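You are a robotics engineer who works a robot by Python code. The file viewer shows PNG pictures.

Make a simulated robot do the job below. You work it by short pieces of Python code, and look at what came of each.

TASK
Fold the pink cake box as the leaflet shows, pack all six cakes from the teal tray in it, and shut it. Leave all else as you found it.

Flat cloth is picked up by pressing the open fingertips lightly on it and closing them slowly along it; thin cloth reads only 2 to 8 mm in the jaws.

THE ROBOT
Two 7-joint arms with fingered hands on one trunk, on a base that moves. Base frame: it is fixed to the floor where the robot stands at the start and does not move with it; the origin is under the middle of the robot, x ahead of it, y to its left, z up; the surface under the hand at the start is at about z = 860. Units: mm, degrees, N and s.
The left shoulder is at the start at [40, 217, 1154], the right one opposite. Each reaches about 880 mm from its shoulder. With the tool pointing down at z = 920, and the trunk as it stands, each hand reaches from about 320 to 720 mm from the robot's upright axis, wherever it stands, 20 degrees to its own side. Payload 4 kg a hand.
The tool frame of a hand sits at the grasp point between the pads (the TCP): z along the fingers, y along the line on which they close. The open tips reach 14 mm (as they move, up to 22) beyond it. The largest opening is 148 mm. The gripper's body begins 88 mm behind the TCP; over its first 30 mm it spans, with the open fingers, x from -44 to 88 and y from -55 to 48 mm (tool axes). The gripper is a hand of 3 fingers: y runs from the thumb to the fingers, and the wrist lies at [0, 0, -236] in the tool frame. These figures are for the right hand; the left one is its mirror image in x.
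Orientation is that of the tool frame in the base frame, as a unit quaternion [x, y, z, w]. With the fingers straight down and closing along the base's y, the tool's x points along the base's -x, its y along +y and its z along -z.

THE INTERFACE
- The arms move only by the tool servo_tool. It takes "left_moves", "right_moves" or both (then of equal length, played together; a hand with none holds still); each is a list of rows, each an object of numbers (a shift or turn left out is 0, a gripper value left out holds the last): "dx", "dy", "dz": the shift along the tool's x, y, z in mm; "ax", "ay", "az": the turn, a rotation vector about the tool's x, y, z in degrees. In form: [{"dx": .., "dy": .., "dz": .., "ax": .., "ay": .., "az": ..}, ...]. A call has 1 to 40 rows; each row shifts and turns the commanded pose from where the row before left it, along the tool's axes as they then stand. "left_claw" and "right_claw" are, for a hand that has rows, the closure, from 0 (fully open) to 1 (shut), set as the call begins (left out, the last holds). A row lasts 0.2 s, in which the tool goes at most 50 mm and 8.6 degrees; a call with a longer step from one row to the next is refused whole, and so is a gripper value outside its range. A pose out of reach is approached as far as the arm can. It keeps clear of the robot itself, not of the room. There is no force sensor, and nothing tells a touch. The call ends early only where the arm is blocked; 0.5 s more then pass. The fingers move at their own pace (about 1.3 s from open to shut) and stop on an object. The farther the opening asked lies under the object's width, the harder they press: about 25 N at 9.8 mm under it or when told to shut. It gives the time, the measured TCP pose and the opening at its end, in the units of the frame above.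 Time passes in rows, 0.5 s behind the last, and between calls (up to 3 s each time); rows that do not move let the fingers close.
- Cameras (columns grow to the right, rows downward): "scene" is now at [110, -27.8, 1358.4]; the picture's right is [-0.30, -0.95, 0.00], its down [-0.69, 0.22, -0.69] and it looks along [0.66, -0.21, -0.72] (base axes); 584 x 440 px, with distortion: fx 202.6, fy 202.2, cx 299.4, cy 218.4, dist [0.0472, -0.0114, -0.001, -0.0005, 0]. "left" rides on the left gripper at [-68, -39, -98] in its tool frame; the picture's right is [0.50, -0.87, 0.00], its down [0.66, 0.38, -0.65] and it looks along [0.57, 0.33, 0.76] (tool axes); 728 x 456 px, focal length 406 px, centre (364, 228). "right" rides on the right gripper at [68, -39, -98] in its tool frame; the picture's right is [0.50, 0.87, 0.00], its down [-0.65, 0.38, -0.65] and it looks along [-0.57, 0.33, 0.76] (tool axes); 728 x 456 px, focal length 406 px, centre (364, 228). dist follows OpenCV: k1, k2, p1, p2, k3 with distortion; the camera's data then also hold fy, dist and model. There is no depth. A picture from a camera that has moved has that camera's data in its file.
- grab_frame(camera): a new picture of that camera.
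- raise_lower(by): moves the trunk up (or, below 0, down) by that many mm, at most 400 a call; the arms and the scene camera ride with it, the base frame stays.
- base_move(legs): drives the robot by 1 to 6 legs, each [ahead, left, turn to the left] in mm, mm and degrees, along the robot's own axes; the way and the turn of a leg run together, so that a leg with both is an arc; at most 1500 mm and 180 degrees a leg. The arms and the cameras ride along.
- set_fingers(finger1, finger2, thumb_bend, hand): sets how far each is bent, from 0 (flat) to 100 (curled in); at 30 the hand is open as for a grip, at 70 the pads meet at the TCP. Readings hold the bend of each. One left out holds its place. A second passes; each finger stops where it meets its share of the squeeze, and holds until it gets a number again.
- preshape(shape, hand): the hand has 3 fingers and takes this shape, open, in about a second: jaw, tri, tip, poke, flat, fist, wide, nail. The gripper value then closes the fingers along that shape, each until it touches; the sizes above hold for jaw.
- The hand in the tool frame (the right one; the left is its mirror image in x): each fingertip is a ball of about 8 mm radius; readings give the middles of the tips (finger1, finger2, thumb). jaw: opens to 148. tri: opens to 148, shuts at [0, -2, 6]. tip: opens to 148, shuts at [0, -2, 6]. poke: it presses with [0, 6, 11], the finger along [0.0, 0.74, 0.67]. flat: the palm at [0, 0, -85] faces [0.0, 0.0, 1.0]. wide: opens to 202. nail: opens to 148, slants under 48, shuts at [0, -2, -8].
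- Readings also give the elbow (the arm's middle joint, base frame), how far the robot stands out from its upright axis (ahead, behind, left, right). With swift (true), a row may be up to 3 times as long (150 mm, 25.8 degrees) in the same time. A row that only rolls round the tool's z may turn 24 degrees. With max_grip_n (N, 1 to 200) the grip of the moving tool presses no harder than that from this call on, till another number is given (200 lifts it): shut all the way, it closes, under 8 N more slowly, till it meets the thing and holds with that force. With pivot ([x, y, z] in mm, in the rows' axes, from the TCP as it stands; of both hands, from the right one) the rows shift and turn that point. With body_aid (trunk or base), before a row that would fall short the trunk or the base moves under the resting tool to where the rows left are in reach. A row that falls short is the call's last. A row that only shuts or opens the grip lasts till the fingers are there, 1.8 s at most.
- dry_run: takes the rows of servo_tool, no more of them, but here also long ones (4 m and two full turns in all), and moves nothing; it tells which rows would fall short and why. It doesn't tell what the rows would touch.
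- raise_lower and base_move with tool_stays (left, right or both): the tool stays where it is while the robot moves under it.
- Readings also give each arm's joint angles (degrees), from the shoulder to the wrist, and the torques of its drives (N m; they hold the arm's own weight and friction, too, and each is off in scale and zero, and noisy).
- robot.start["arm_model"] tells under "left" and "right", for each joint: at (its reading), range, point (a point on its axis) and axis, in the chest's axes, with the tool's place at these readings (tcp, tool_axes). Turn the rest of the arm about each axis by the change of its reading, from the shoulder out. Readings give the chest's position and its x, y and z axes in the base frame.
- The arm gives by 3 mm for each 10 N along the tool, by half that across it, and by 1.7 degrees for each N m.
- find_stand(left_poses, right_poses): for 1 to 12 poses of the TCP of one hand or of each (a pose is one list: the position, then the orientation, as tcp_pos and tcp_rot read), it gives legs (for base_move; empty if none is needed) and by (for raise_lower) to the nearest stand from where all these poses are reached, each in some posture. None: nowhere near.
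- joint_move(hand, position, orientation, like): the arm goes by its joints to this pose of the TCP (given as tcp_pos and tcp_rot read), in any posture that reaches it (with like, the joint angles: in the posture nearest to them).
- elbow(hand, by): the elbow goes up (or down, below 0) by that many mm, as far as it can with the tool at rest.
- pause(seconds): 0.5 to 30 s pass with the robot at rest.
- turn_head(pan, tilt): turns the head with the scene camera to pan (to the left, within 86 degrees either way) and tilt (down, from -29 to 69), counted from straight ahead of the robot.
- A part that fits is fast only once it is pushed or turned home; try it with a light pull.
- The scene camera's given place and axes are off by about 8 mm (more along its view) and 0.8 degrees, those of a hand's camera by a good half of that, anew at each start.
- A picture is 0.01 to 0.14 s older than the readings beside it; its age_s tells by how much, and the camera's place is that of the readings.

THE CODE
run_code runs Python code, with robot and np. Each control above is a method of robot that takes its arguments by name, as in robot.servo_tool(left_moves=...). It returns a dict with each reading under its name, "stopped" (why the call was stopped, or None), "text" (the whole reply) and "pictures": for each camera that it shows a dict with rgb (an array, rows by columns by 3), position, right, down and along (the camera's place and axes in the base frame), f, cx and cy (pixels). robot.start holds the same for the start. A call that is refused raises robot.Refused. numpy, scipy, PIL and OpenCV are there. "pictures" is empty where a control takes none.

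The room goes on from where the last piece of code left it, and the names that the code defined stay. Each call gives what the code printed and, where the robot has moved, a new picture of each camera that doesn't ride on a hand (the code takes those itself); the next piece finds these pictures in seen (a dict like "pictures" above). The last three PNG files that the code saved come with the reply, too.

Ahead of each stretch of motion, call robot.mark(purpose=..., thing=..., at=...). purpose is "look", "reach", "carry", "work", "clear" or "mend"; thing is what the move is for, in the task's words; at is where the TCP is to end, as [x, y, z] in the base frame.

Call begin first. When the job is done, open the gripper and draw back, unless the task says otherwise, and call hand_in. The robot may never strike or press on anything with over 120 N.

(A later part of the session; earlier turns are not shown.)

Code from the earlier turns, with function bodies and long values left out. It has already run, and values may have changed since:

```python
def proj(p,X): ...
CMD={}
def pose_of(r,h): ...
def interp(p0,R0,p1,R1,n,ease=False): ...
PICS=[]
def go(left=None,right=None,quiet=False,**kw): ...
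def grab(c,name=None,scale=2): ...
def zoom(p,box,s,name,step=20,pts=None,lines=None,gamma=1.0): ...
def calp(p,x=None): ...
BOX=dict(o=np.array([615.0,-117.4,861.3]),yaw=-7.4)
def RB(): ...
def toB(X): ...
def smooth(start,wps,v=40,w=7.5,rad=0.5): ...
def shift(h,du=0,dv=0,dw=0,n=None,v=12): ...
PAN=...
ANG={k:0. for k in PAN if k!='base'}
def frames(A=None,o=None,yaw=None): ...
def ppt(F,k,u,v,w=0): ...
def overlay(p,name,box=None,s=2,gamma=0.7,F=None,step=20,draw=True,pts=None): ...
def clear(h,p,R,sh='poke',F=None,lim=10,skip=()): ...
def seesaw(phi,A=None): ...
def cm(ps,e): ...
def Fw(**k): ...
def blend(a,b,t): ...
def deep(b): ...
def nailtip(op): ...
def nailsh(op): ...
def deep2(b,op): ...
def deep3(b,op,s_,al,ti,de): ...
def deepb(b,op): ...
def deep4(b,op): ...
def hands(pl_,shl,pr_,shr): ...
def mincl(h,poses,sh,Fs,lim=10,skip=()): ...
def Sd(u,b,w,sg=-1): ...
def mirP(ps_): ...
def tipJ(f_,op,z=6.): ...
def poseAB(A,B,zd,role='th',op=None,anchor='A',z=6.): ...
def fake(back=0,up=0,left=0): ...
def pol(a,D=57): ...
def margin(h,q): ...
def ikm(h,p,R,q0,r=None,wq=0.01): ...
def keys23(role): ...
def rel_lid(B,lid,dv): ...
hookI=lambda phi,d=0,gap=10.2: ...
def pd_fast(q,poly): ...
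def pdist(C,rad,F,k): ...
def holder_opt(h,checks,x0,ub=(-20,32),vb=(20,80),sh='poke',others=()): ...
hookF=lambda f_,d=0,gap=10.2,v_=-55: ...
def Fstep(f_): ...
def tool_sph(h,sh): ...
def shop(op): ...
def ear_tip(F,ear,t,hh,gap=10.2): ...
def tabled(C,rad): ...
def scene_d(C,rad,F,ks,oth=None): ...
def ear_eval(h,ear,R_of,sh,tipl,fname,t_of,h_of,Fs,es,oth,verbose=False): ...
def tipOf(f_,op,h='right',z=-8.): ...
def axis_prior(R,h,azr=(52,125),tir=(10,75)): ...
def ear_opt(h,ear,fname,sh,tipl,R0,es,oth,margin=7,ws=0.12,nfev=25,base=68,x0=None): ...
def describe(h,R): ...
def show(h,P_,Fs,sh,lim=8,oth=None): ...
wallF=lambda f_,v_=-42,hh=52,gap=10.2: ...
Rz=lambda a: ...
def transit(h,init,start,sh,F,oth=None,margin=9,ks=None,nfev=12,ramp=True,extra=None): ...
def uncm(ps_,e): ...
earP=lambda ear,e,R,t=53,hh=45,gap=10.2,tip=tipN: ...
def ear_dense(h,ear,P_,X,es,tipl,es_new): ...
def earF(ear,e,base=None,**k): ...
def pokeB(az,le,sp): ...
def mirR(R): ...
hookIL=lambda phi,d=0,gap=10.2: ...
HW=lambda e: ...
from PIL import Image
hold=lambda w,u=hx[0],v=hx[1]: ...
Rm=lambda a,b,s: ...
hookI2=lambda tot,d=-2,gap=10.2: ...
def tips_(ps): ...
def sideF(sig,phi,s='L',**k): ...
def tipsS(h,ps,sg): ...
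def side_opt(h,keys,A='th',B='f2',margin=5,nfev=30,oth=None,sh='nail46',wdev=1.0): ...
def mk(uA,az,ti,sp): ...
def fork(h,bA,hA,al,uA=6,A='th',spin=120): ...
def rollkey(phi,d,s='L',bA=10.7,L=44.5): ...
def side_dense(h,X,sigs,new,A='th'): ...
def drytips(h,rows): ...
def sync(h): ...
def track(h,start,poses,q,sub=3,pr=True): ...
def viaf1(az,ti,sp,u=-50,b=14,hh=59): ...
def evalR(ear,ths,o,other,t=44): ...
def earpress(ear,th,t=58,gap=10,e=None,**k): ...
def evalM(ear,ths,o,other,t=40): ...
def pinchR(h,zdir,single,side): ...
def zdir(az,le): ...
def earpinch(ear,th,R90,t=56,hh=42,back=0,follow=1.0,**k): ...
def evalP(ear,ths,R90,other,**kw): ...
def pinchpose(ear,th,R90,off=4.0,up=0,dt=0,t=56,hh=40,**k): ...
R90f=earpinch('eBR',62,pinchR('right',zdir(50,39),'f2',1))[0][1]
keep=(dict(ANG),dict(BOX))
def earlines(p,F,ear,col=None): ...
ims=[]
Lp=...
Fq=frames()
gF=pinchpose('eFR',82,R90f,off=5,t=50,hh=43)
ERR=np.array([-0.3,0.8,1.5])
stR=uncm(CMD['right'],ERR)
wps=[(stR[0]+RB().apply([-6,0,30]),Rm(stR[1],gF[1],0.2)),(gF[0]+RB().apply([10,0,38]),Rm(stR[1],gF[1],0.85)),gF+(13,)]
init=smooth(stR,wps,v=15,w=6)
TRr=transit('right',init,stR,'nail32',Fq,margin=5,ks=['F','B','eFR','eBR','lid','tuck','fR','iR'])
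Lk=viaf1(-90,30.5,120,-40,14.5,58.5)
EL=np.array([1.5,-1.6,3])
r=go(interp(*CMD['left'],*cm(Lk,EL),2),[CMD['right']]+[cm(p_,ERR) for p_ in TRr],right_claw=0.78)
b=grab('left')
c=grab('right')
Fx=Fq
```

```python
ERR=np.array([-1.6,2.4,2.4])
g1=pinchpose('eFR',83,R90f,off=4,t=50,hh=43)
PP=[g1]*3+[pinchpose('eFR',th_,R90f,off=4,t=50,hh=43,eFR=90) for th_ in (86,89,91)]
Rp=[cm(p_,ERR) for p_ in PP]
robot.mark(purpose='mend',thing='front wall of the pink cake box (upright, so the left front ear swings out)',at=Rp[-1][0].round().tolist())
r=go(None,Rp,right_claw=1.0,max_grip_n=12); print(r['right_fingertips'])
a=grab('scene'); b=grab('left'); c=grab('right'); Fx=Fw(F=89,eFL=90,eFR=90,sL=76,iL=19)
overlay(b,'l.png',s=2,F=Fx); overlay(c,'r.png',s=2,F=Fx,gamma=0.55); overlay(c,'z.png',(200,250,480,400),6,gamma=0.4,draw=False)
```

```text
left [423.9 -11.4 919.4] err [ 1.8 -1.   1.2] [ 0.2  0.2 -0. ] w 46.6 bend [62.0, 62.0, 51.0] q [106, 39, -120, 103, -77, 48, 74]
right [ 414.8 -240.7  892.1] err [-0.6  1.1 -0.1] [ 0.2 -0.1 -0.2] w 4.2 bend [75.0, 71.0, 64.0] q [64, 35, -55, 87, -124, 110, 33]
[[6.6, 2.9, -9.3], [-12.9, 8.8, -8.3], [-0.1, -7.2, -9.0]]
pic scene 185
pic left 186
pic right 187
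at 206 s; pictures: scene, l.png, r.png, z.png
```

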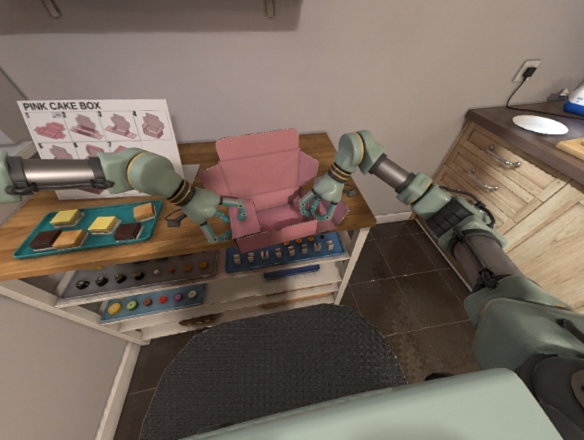

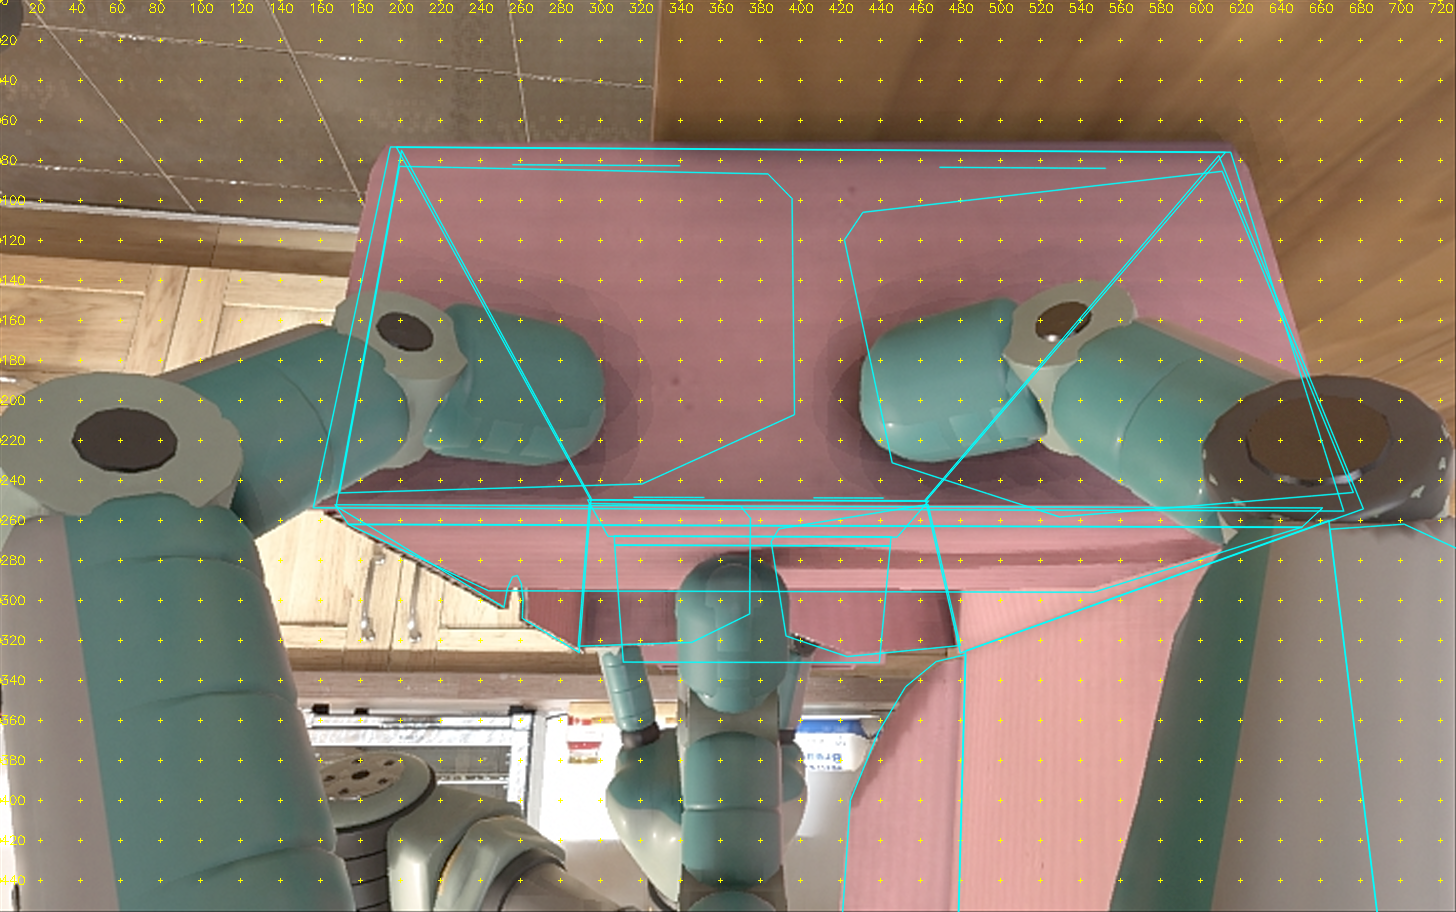

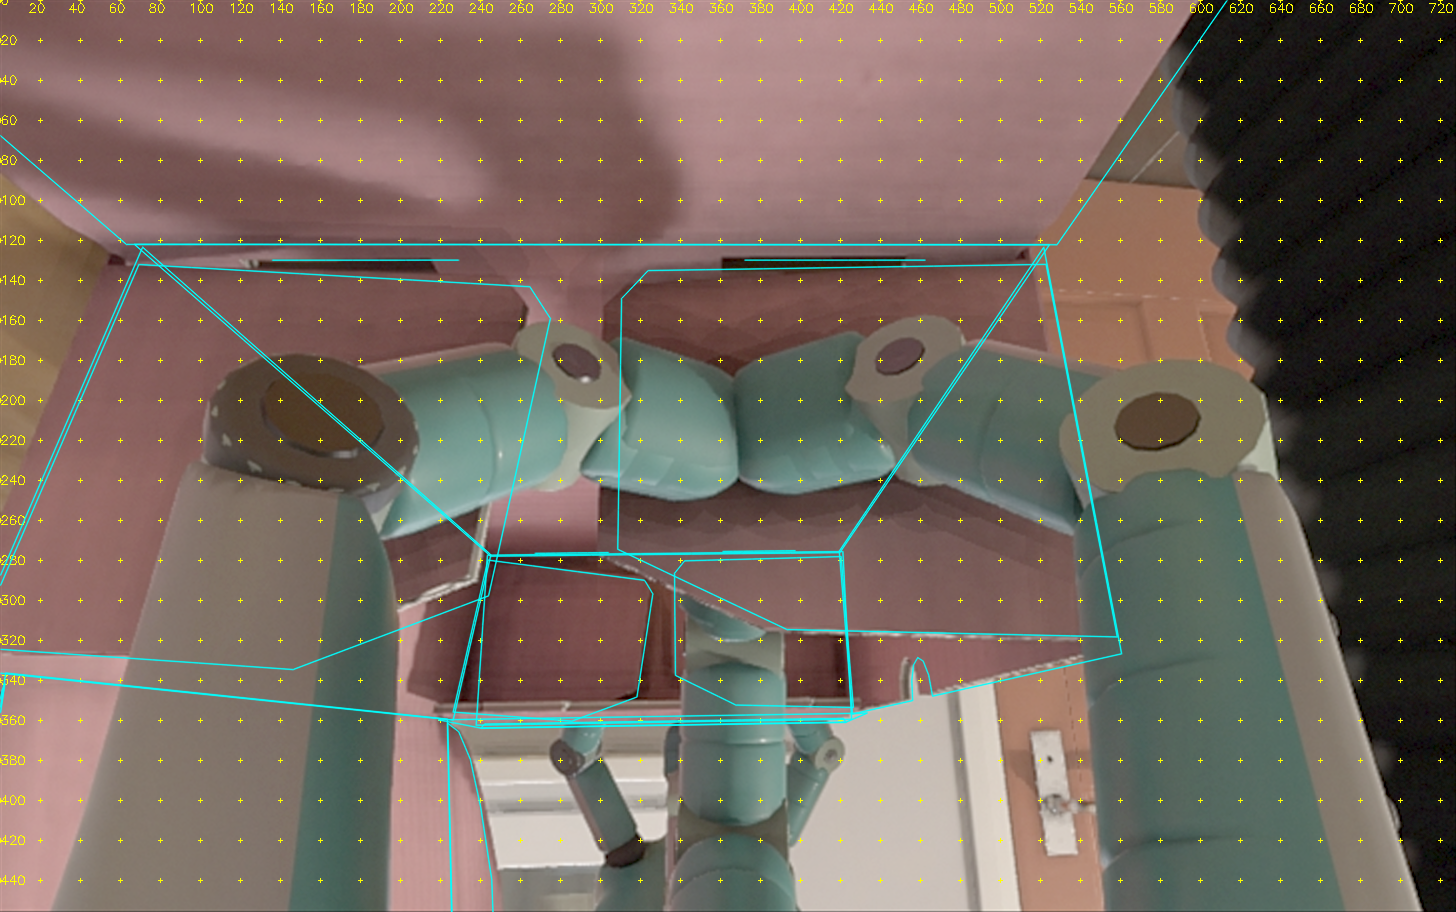

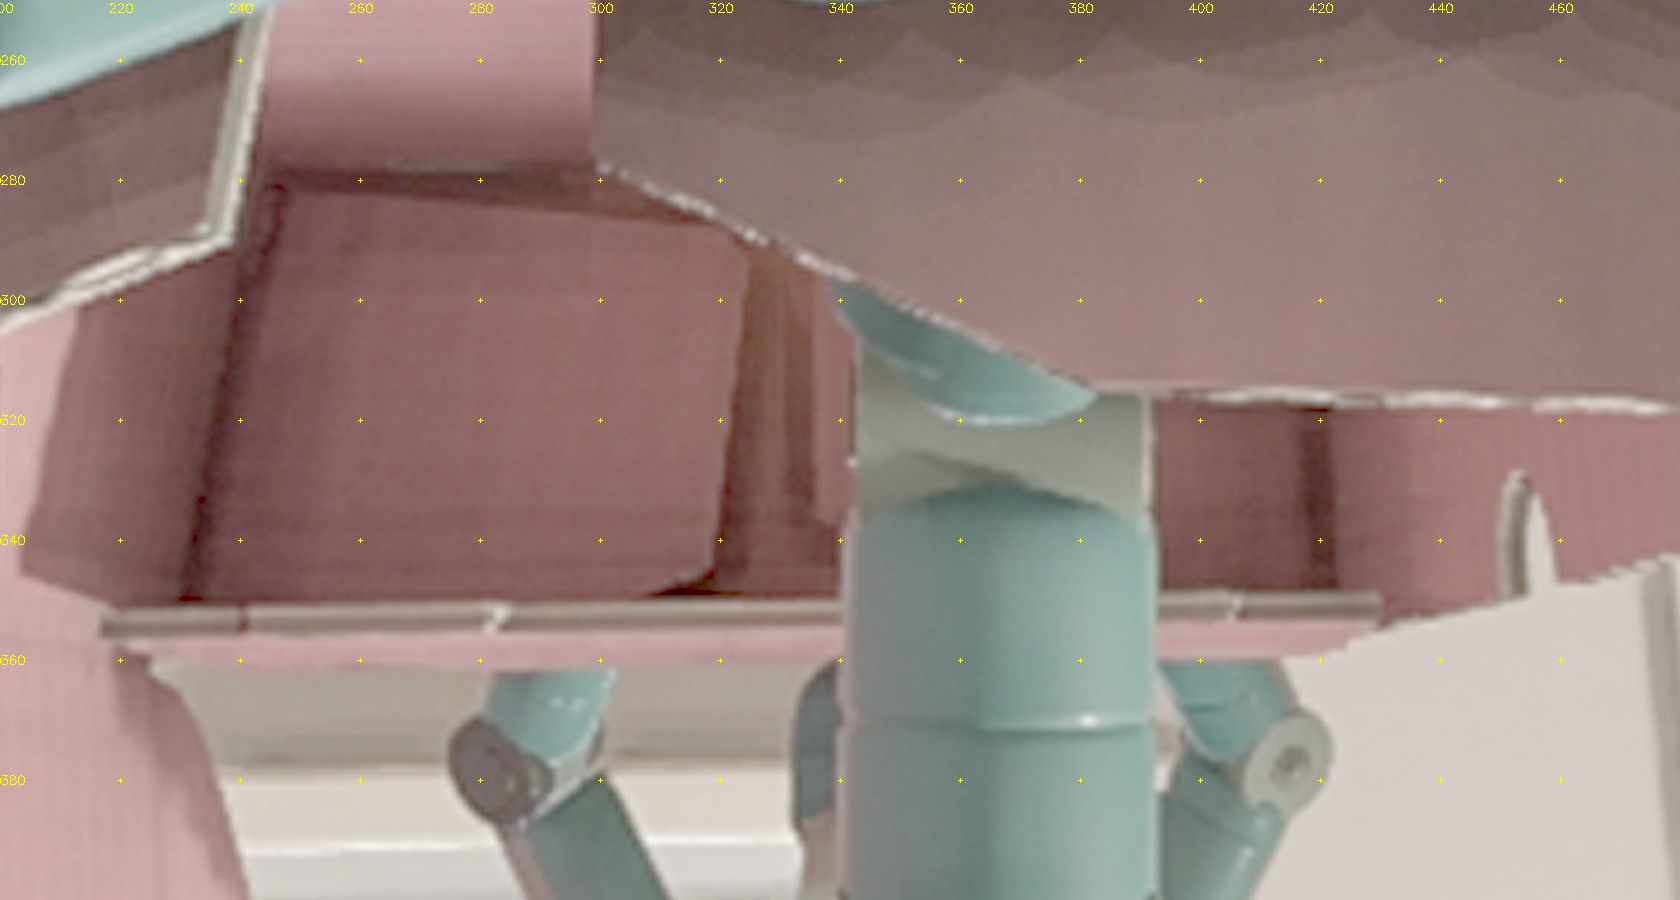

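```python
EL=np.array([1.6,-1.2,1.8])
RL1=[viaf1(*k) for k in [(-90,27,120,-40,14,57.5),(-90,23.5,120,-40,13.7,56),(-90,20.5,120,-40,13.5,53.5),(-90,18.5,120,-40,13.5,51)]]
Lp=[cm(p_,EL) for p_ in RL1]
robot.mark(purpose='work',thing='left inner side wall of the pink cake box',at=Lp[-1][0].round().tolist())
r=go(Lp); print(r['left_fingertips'], tipsS('left',pose_of(r,'left'),1), r['left_joint torques'])
a=grab('scene'); b=grab('left'); c=grab('right'); Fx=Fw(F=89,eFL=90,eFR=90,sL=88,iL=36)
overlay(b,'l.png',s=2,F=Fx); overlay(c,'z.png',(200,250,480,400),6,gamma=0.4,F=Fx)
```

```text
left [423.3 -12.3 909.4] err [ 1.3 -0.7  1.1] [-0.3 -0.1  0. ] w 47.6 bend [62.0, 62.0, 51.0] q [111, 31, -125, 102, -81, 54, 80]
right [ 414.  -240.5  893.9] err [-1.4  1.3  1.7] [ 0.  -0.  -0.2] w 3.4 bend [75.0, 71.0, 64.0] q [65, 35, -55, 87, -125, 110, 33]
[[-26.0, 14.8, -7.7], [27.3, 15.9, -7.9], [-0.2, -31.1, -8.3]] {'th': [11, 14, 50], 'f1': [-40, 14, 50], 'f2': [-14, -29, 65]} [11.63, -1.01, 4.18, -0.56, -0.2, 0.3, 0.06]
pic scene 188
pic left 189
pic right 190
at 208 s; pictures: scene, l.png, z.png
```

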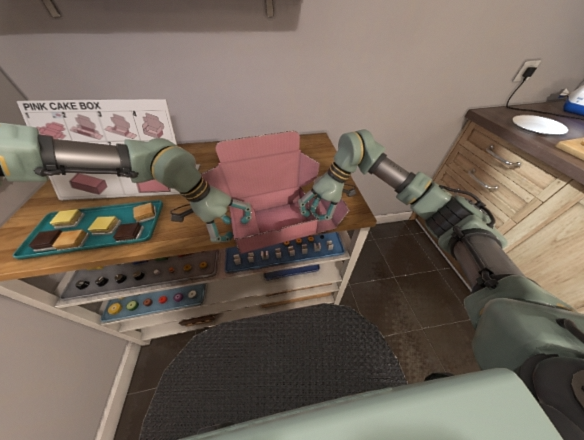

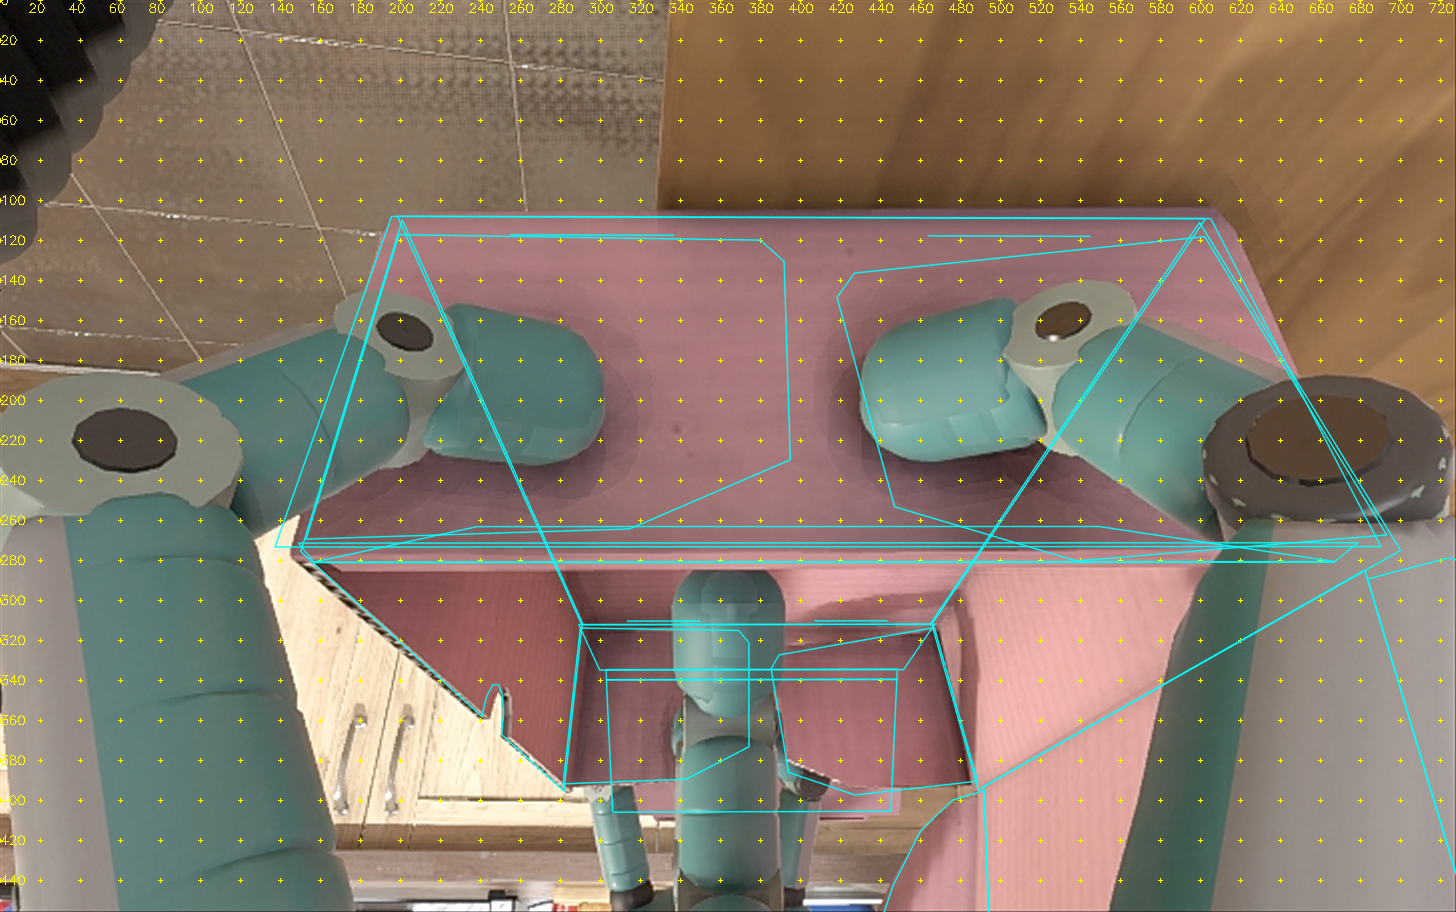

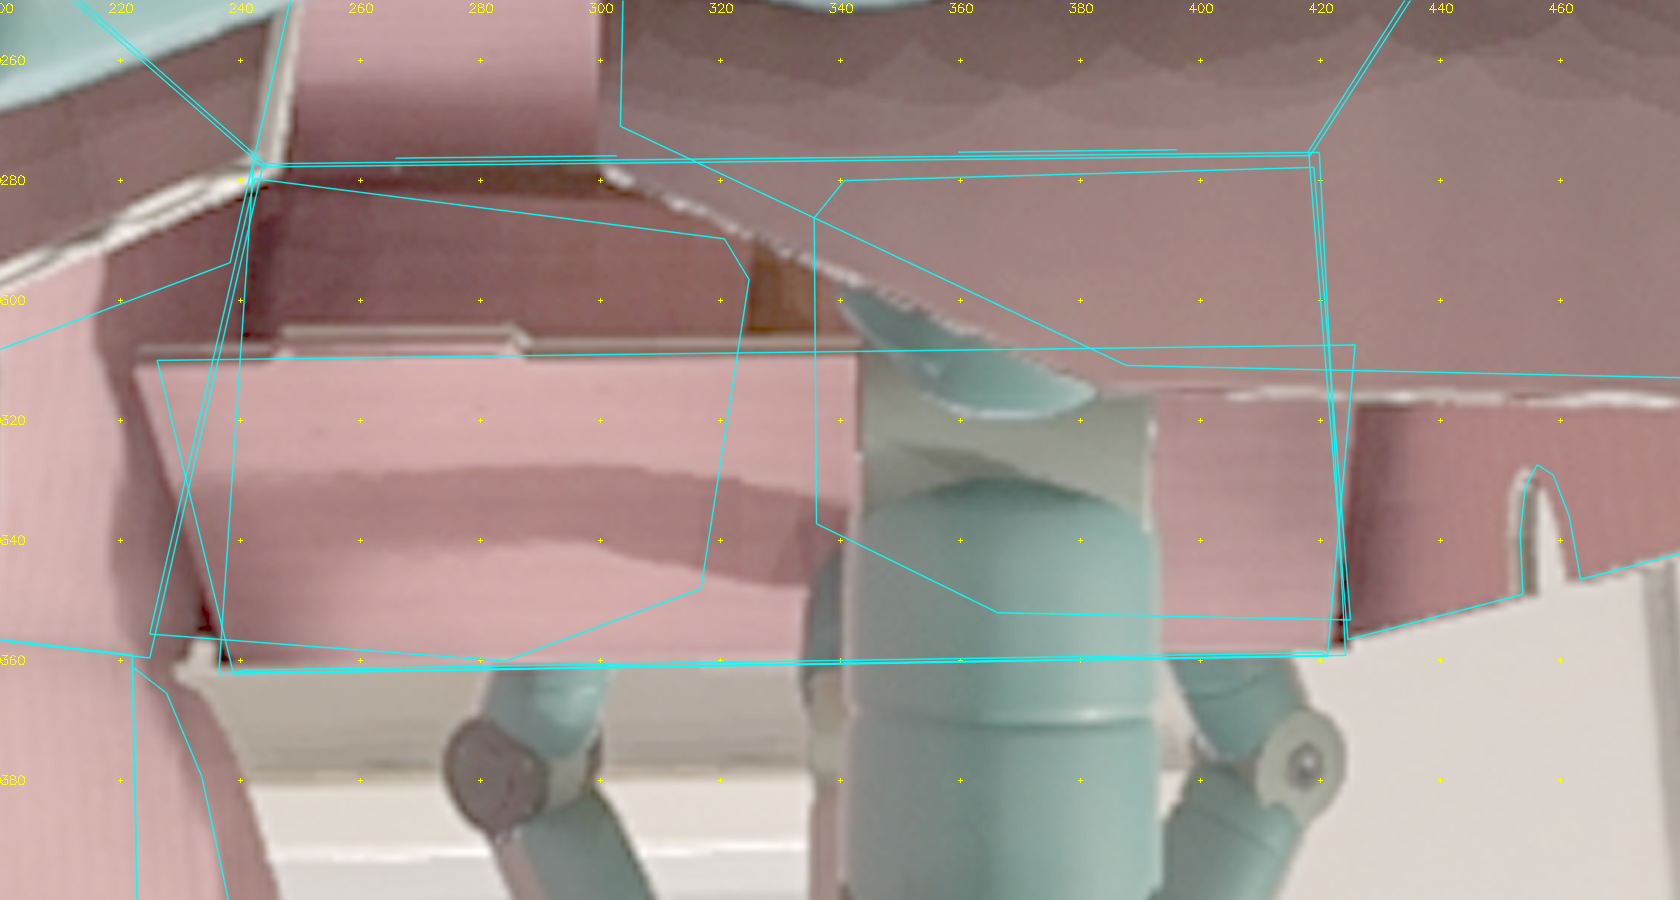

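```python
RL1=[viaf1(*k) for k in [(-90,16,120,-40,13.3,47),(-90,13.5,120,-40,13,42),(-90,11,120,-40,12.6,36),(-90,9,120,-40,12.2,30),(-90,7.5,120,-40,12,26),(-90,7,120,-40,12,24)]]
print(clear('left',*RL1[-1],'nail46',F=Fw(B=86,F=89),lim=25,skip=('oL','sL','iL','eFL','eBL')),hands(RL1[-1],'nail46',pose_of(r,'right'),nailsh(6)))
Lp=[cm(p_,EL) for p_ in RL1]
robot.mark(purpose='work',thing='left inner side wall of the pink cake box',at=Lp[-1][0].round().tolist())
r=go(Lp); print(r['left_fingertips'], tipsS('left',pose_of(r,'left'),1), r['left_joint torques'])
a=grab('scene'); b=grab('left'); c=grab('right'); Fx=Fw(F=89,B=85,eFL=90,eFR=90,sL=90,iL=70)
overlay(a,'s.png',(150,110,380,280),7,F=Fx); overlay(b,'l.png',s=2,F=Fx); overlay(c,'z.png',(200,230,480,400),6,gamma=0.4,F=Fx)
```

```text
{'base:th0': 18.2, 'base:f10': 18.2, 'base:f20': 21.0, 'F:f10': 21.6, 'F:f11': 21.6, 'F:f12': 24.7, 'tuck:wrist': 14.6, 'table:th0': 17.2, 'table:f10': 21.2, 'table:f20': 22.7} (132.5, 'f21', 'f21')
left [421.9 -14.7 877.4] err [-0.1 -2.5 -0.5] [ 0.   0.3 -0.1] w 47.0 bend [62.0, 62.0, 51.0] q [111, 21, -130, 98, -85, 59, 84]
right [ 414.1 -240.8  893.9] err [-1.3  1.   1.7] [ 0.  -0.  -0.2] w 3.9 bend [75.0, 71.0, 64.0] q [65, 35, -55, 88, -125, 110, 33]
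[[-26.0, 14.9, -8.6], [26.2, 15.4, -8.6], [-0.5, -29.6, -8.8]] {'th': [10, 10, 22], 'f1': [-42, 11, 22], 'f2': [-16, -34, 27]} [12.9, -0.08, 4.4, -0.85, -0.23, 0.31, 0.03]
pic scene 191
pic left 192
pic right 193
at 209 s; pictures: scene, s.png, l.png, z.png
```

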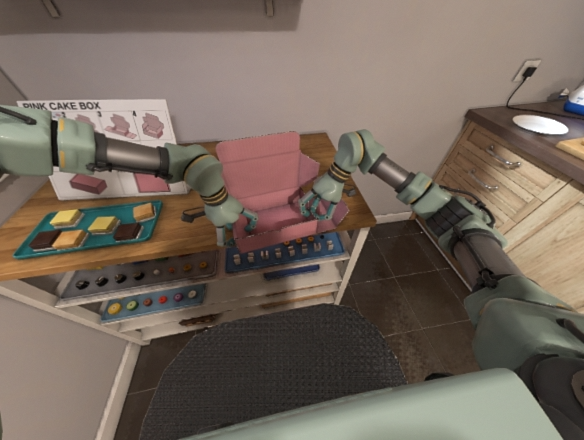

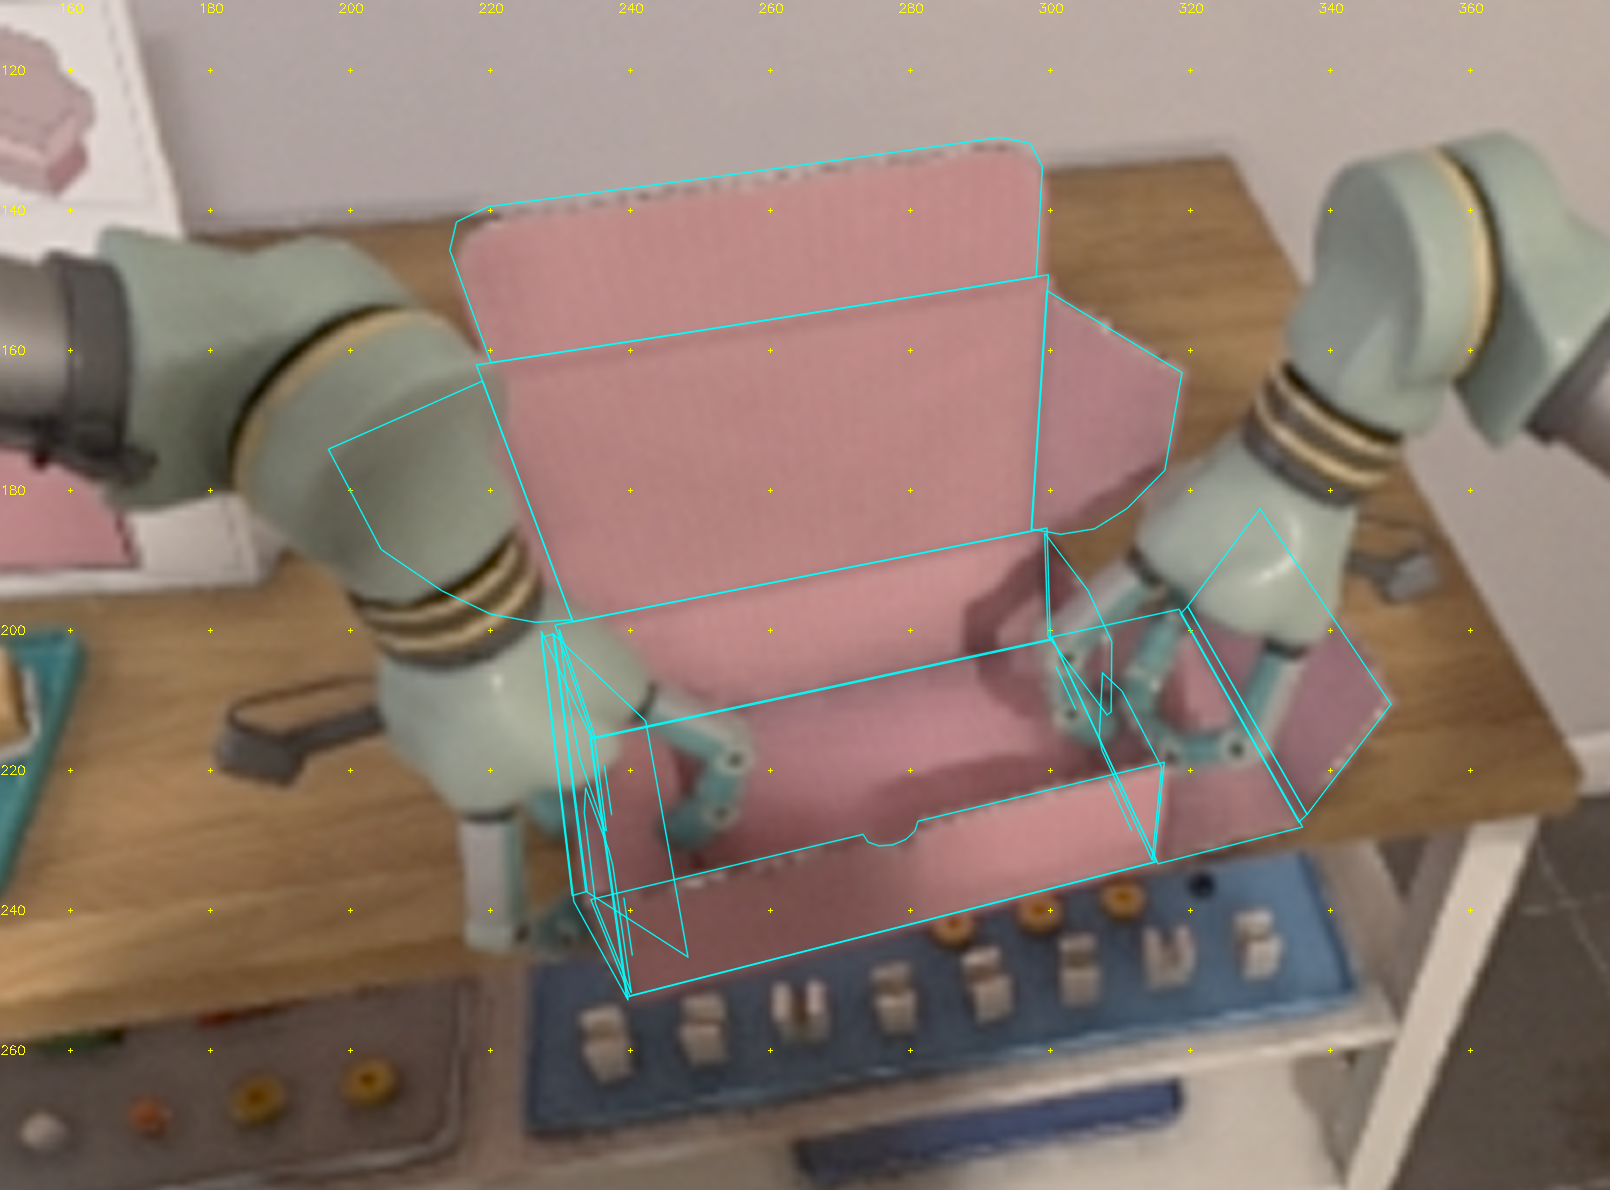

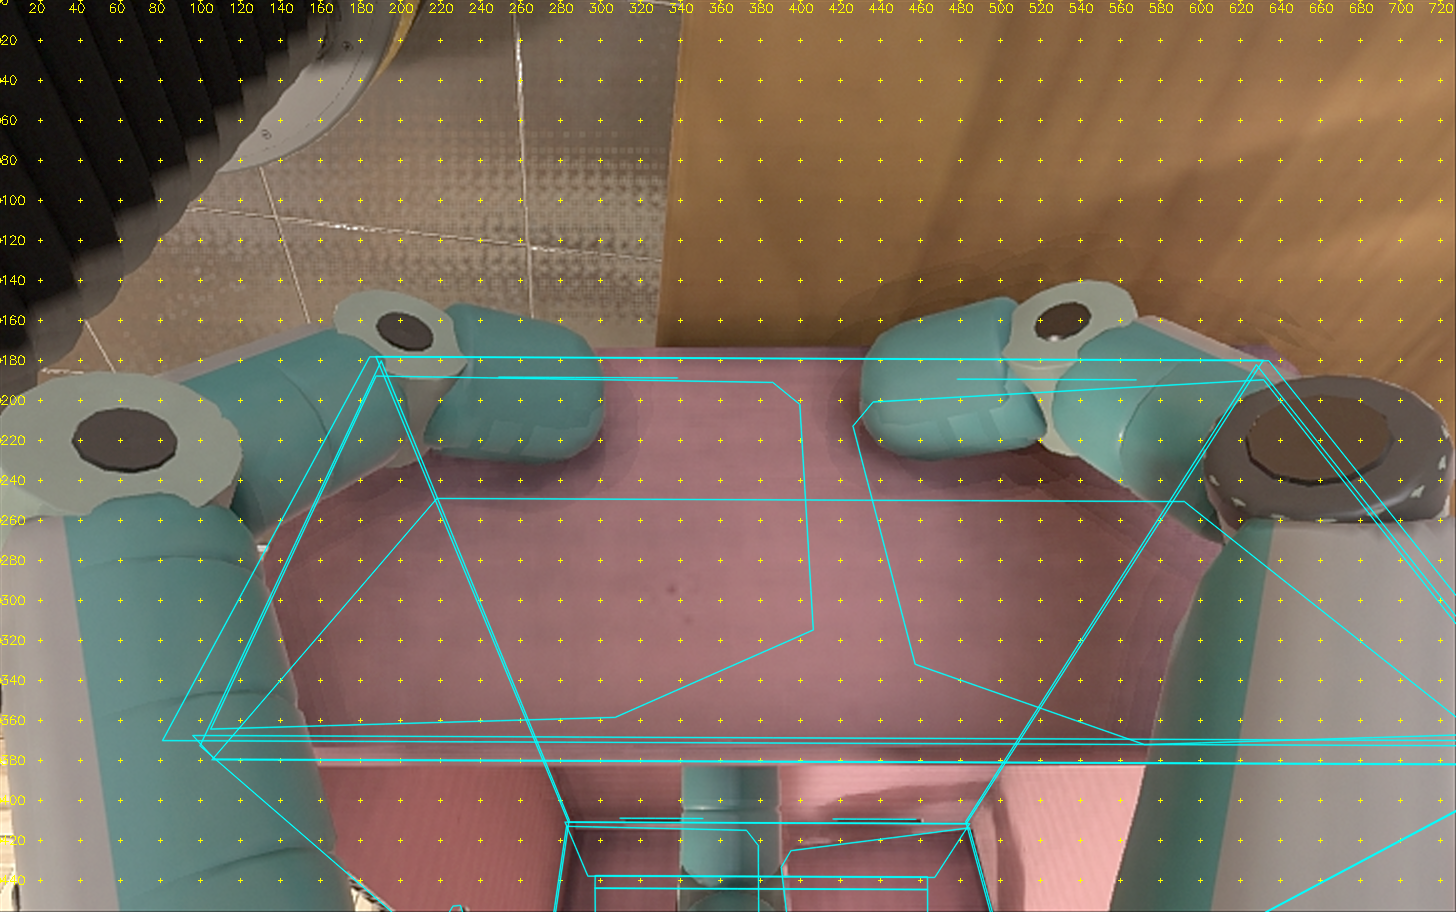

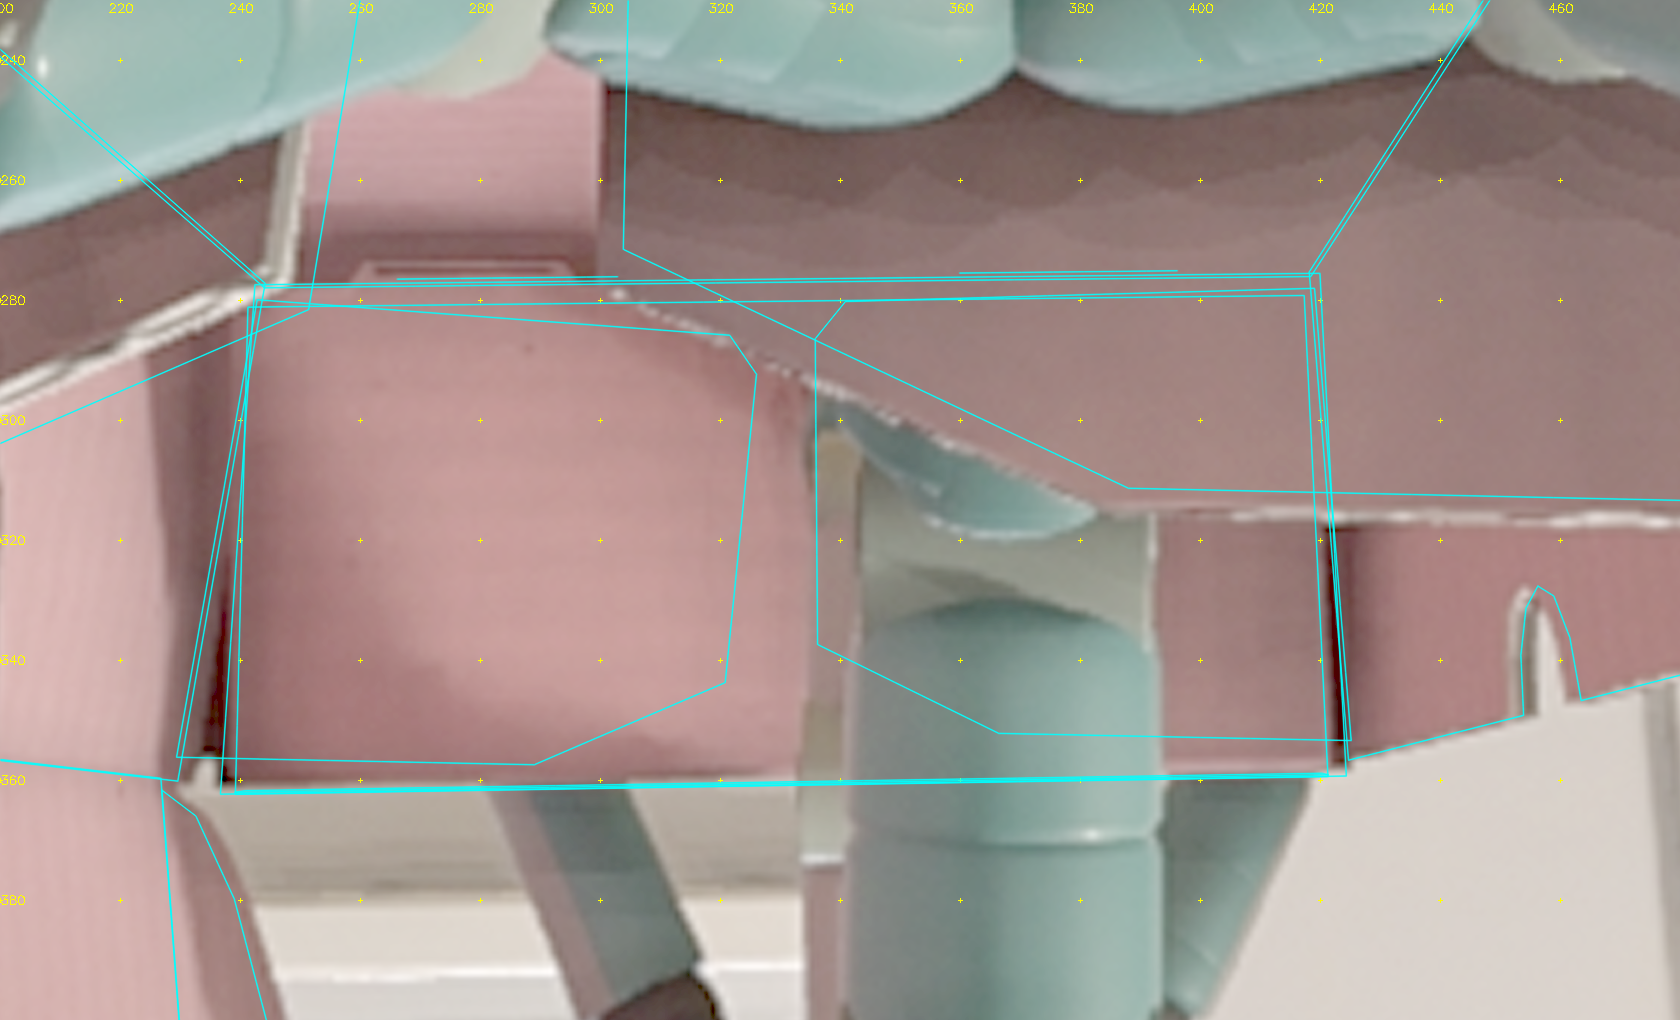

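```python
robot.mark(purpose='work',thing='left inner side wall of the pink cake box (press it against the ears)',at=(CMD['left'][0]+[0,7,0]).round().tolist())
r=go(shift('left',0,4.5,1.5,n=1),left_claw=0.77,max_grip_n=25); print(r['left_fingertips'])
r=go(shift('left',0,2.5,0,n=1)*2,left_claw=1.0,max_grip_n=25); 
def tipsR(h,r,sg): 
    p_,R_=pose_of(r,h); return [(lambda q:[round(q[0],1),round(sg*q[1]-116,1),round(q[2],1)])(toB(p_+R_.apply(t_)).tolist()) for t_ in r[h+'_fingertips']]
print(r['left_fingertips'], tipsR('left',r,1), r['left_joint torques'])
a=grab('scene'); b=grab('left'); c=grab('right'); Fx=Fw(F=89,B=85,eFL=90,eFR=90,oL=90,sL=90,iL=90)
overlay(a,'s.png',(200,170,300,270),14,F=Fx,draw=False); overlay(b,'l.png',s=2,F=Fx); overlay(c,'z.png',(200,230,480,400),6,gamma=0.4,draw=False)
```

```text
left [421.3  -9.4 880.3] err [-0.7 -1.7  0.9] [ 0.1  0.2 -0. ] w 35.1 bend [67.0, 64.0, 54.0] q [111, 22, -129, 98, -86, 61, 84]
right [ 414.2 -240.6  893.8] err [-1.2  1.2  1.6] [ 0.  -0.  -0.2] w 3.4 bend [75.0, 71.0, 85.0] q [65, 35, -55, 88, -125, 110, 33]
[[-19.7, 11.2, -9.1], [23.2, 13.0, -7.6], [-0.3, -24.0, -9.4]]
left [422.4  -7.6 879.7] err [ 0.4 -2.4  0.3] [-0.2  0.2  0.2] w 27.0 bend [76.0, 64.0, 56.0] q [111, 23, -129, 98, -86, 60, 84]
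right [ 414.  -240.3  893.8] err [-1.4  1.5  1.6] [ 0.  -0.  -0.2] w 3.4 bend [75.0, 71.0, 85.0] q [65, 35, -55, 88, -125, 110, 33]
[[-11.8, 0.8, -14.8], [23.2, 14.7, -8.1], [-0.4, -18.1, -10.6]] [[-22.2, 13.2, 31.4], [-16.6, -24.6, 29.4], [-0.2, 12.4, 27.2]] [12.73, -0.61, 5.87, -0.38, -0.01, -0.03, -0.16]
pic scene 194
pic left 195
pic right 196
at 213 s; pictures: scene, s.png, l.png, z.png
```

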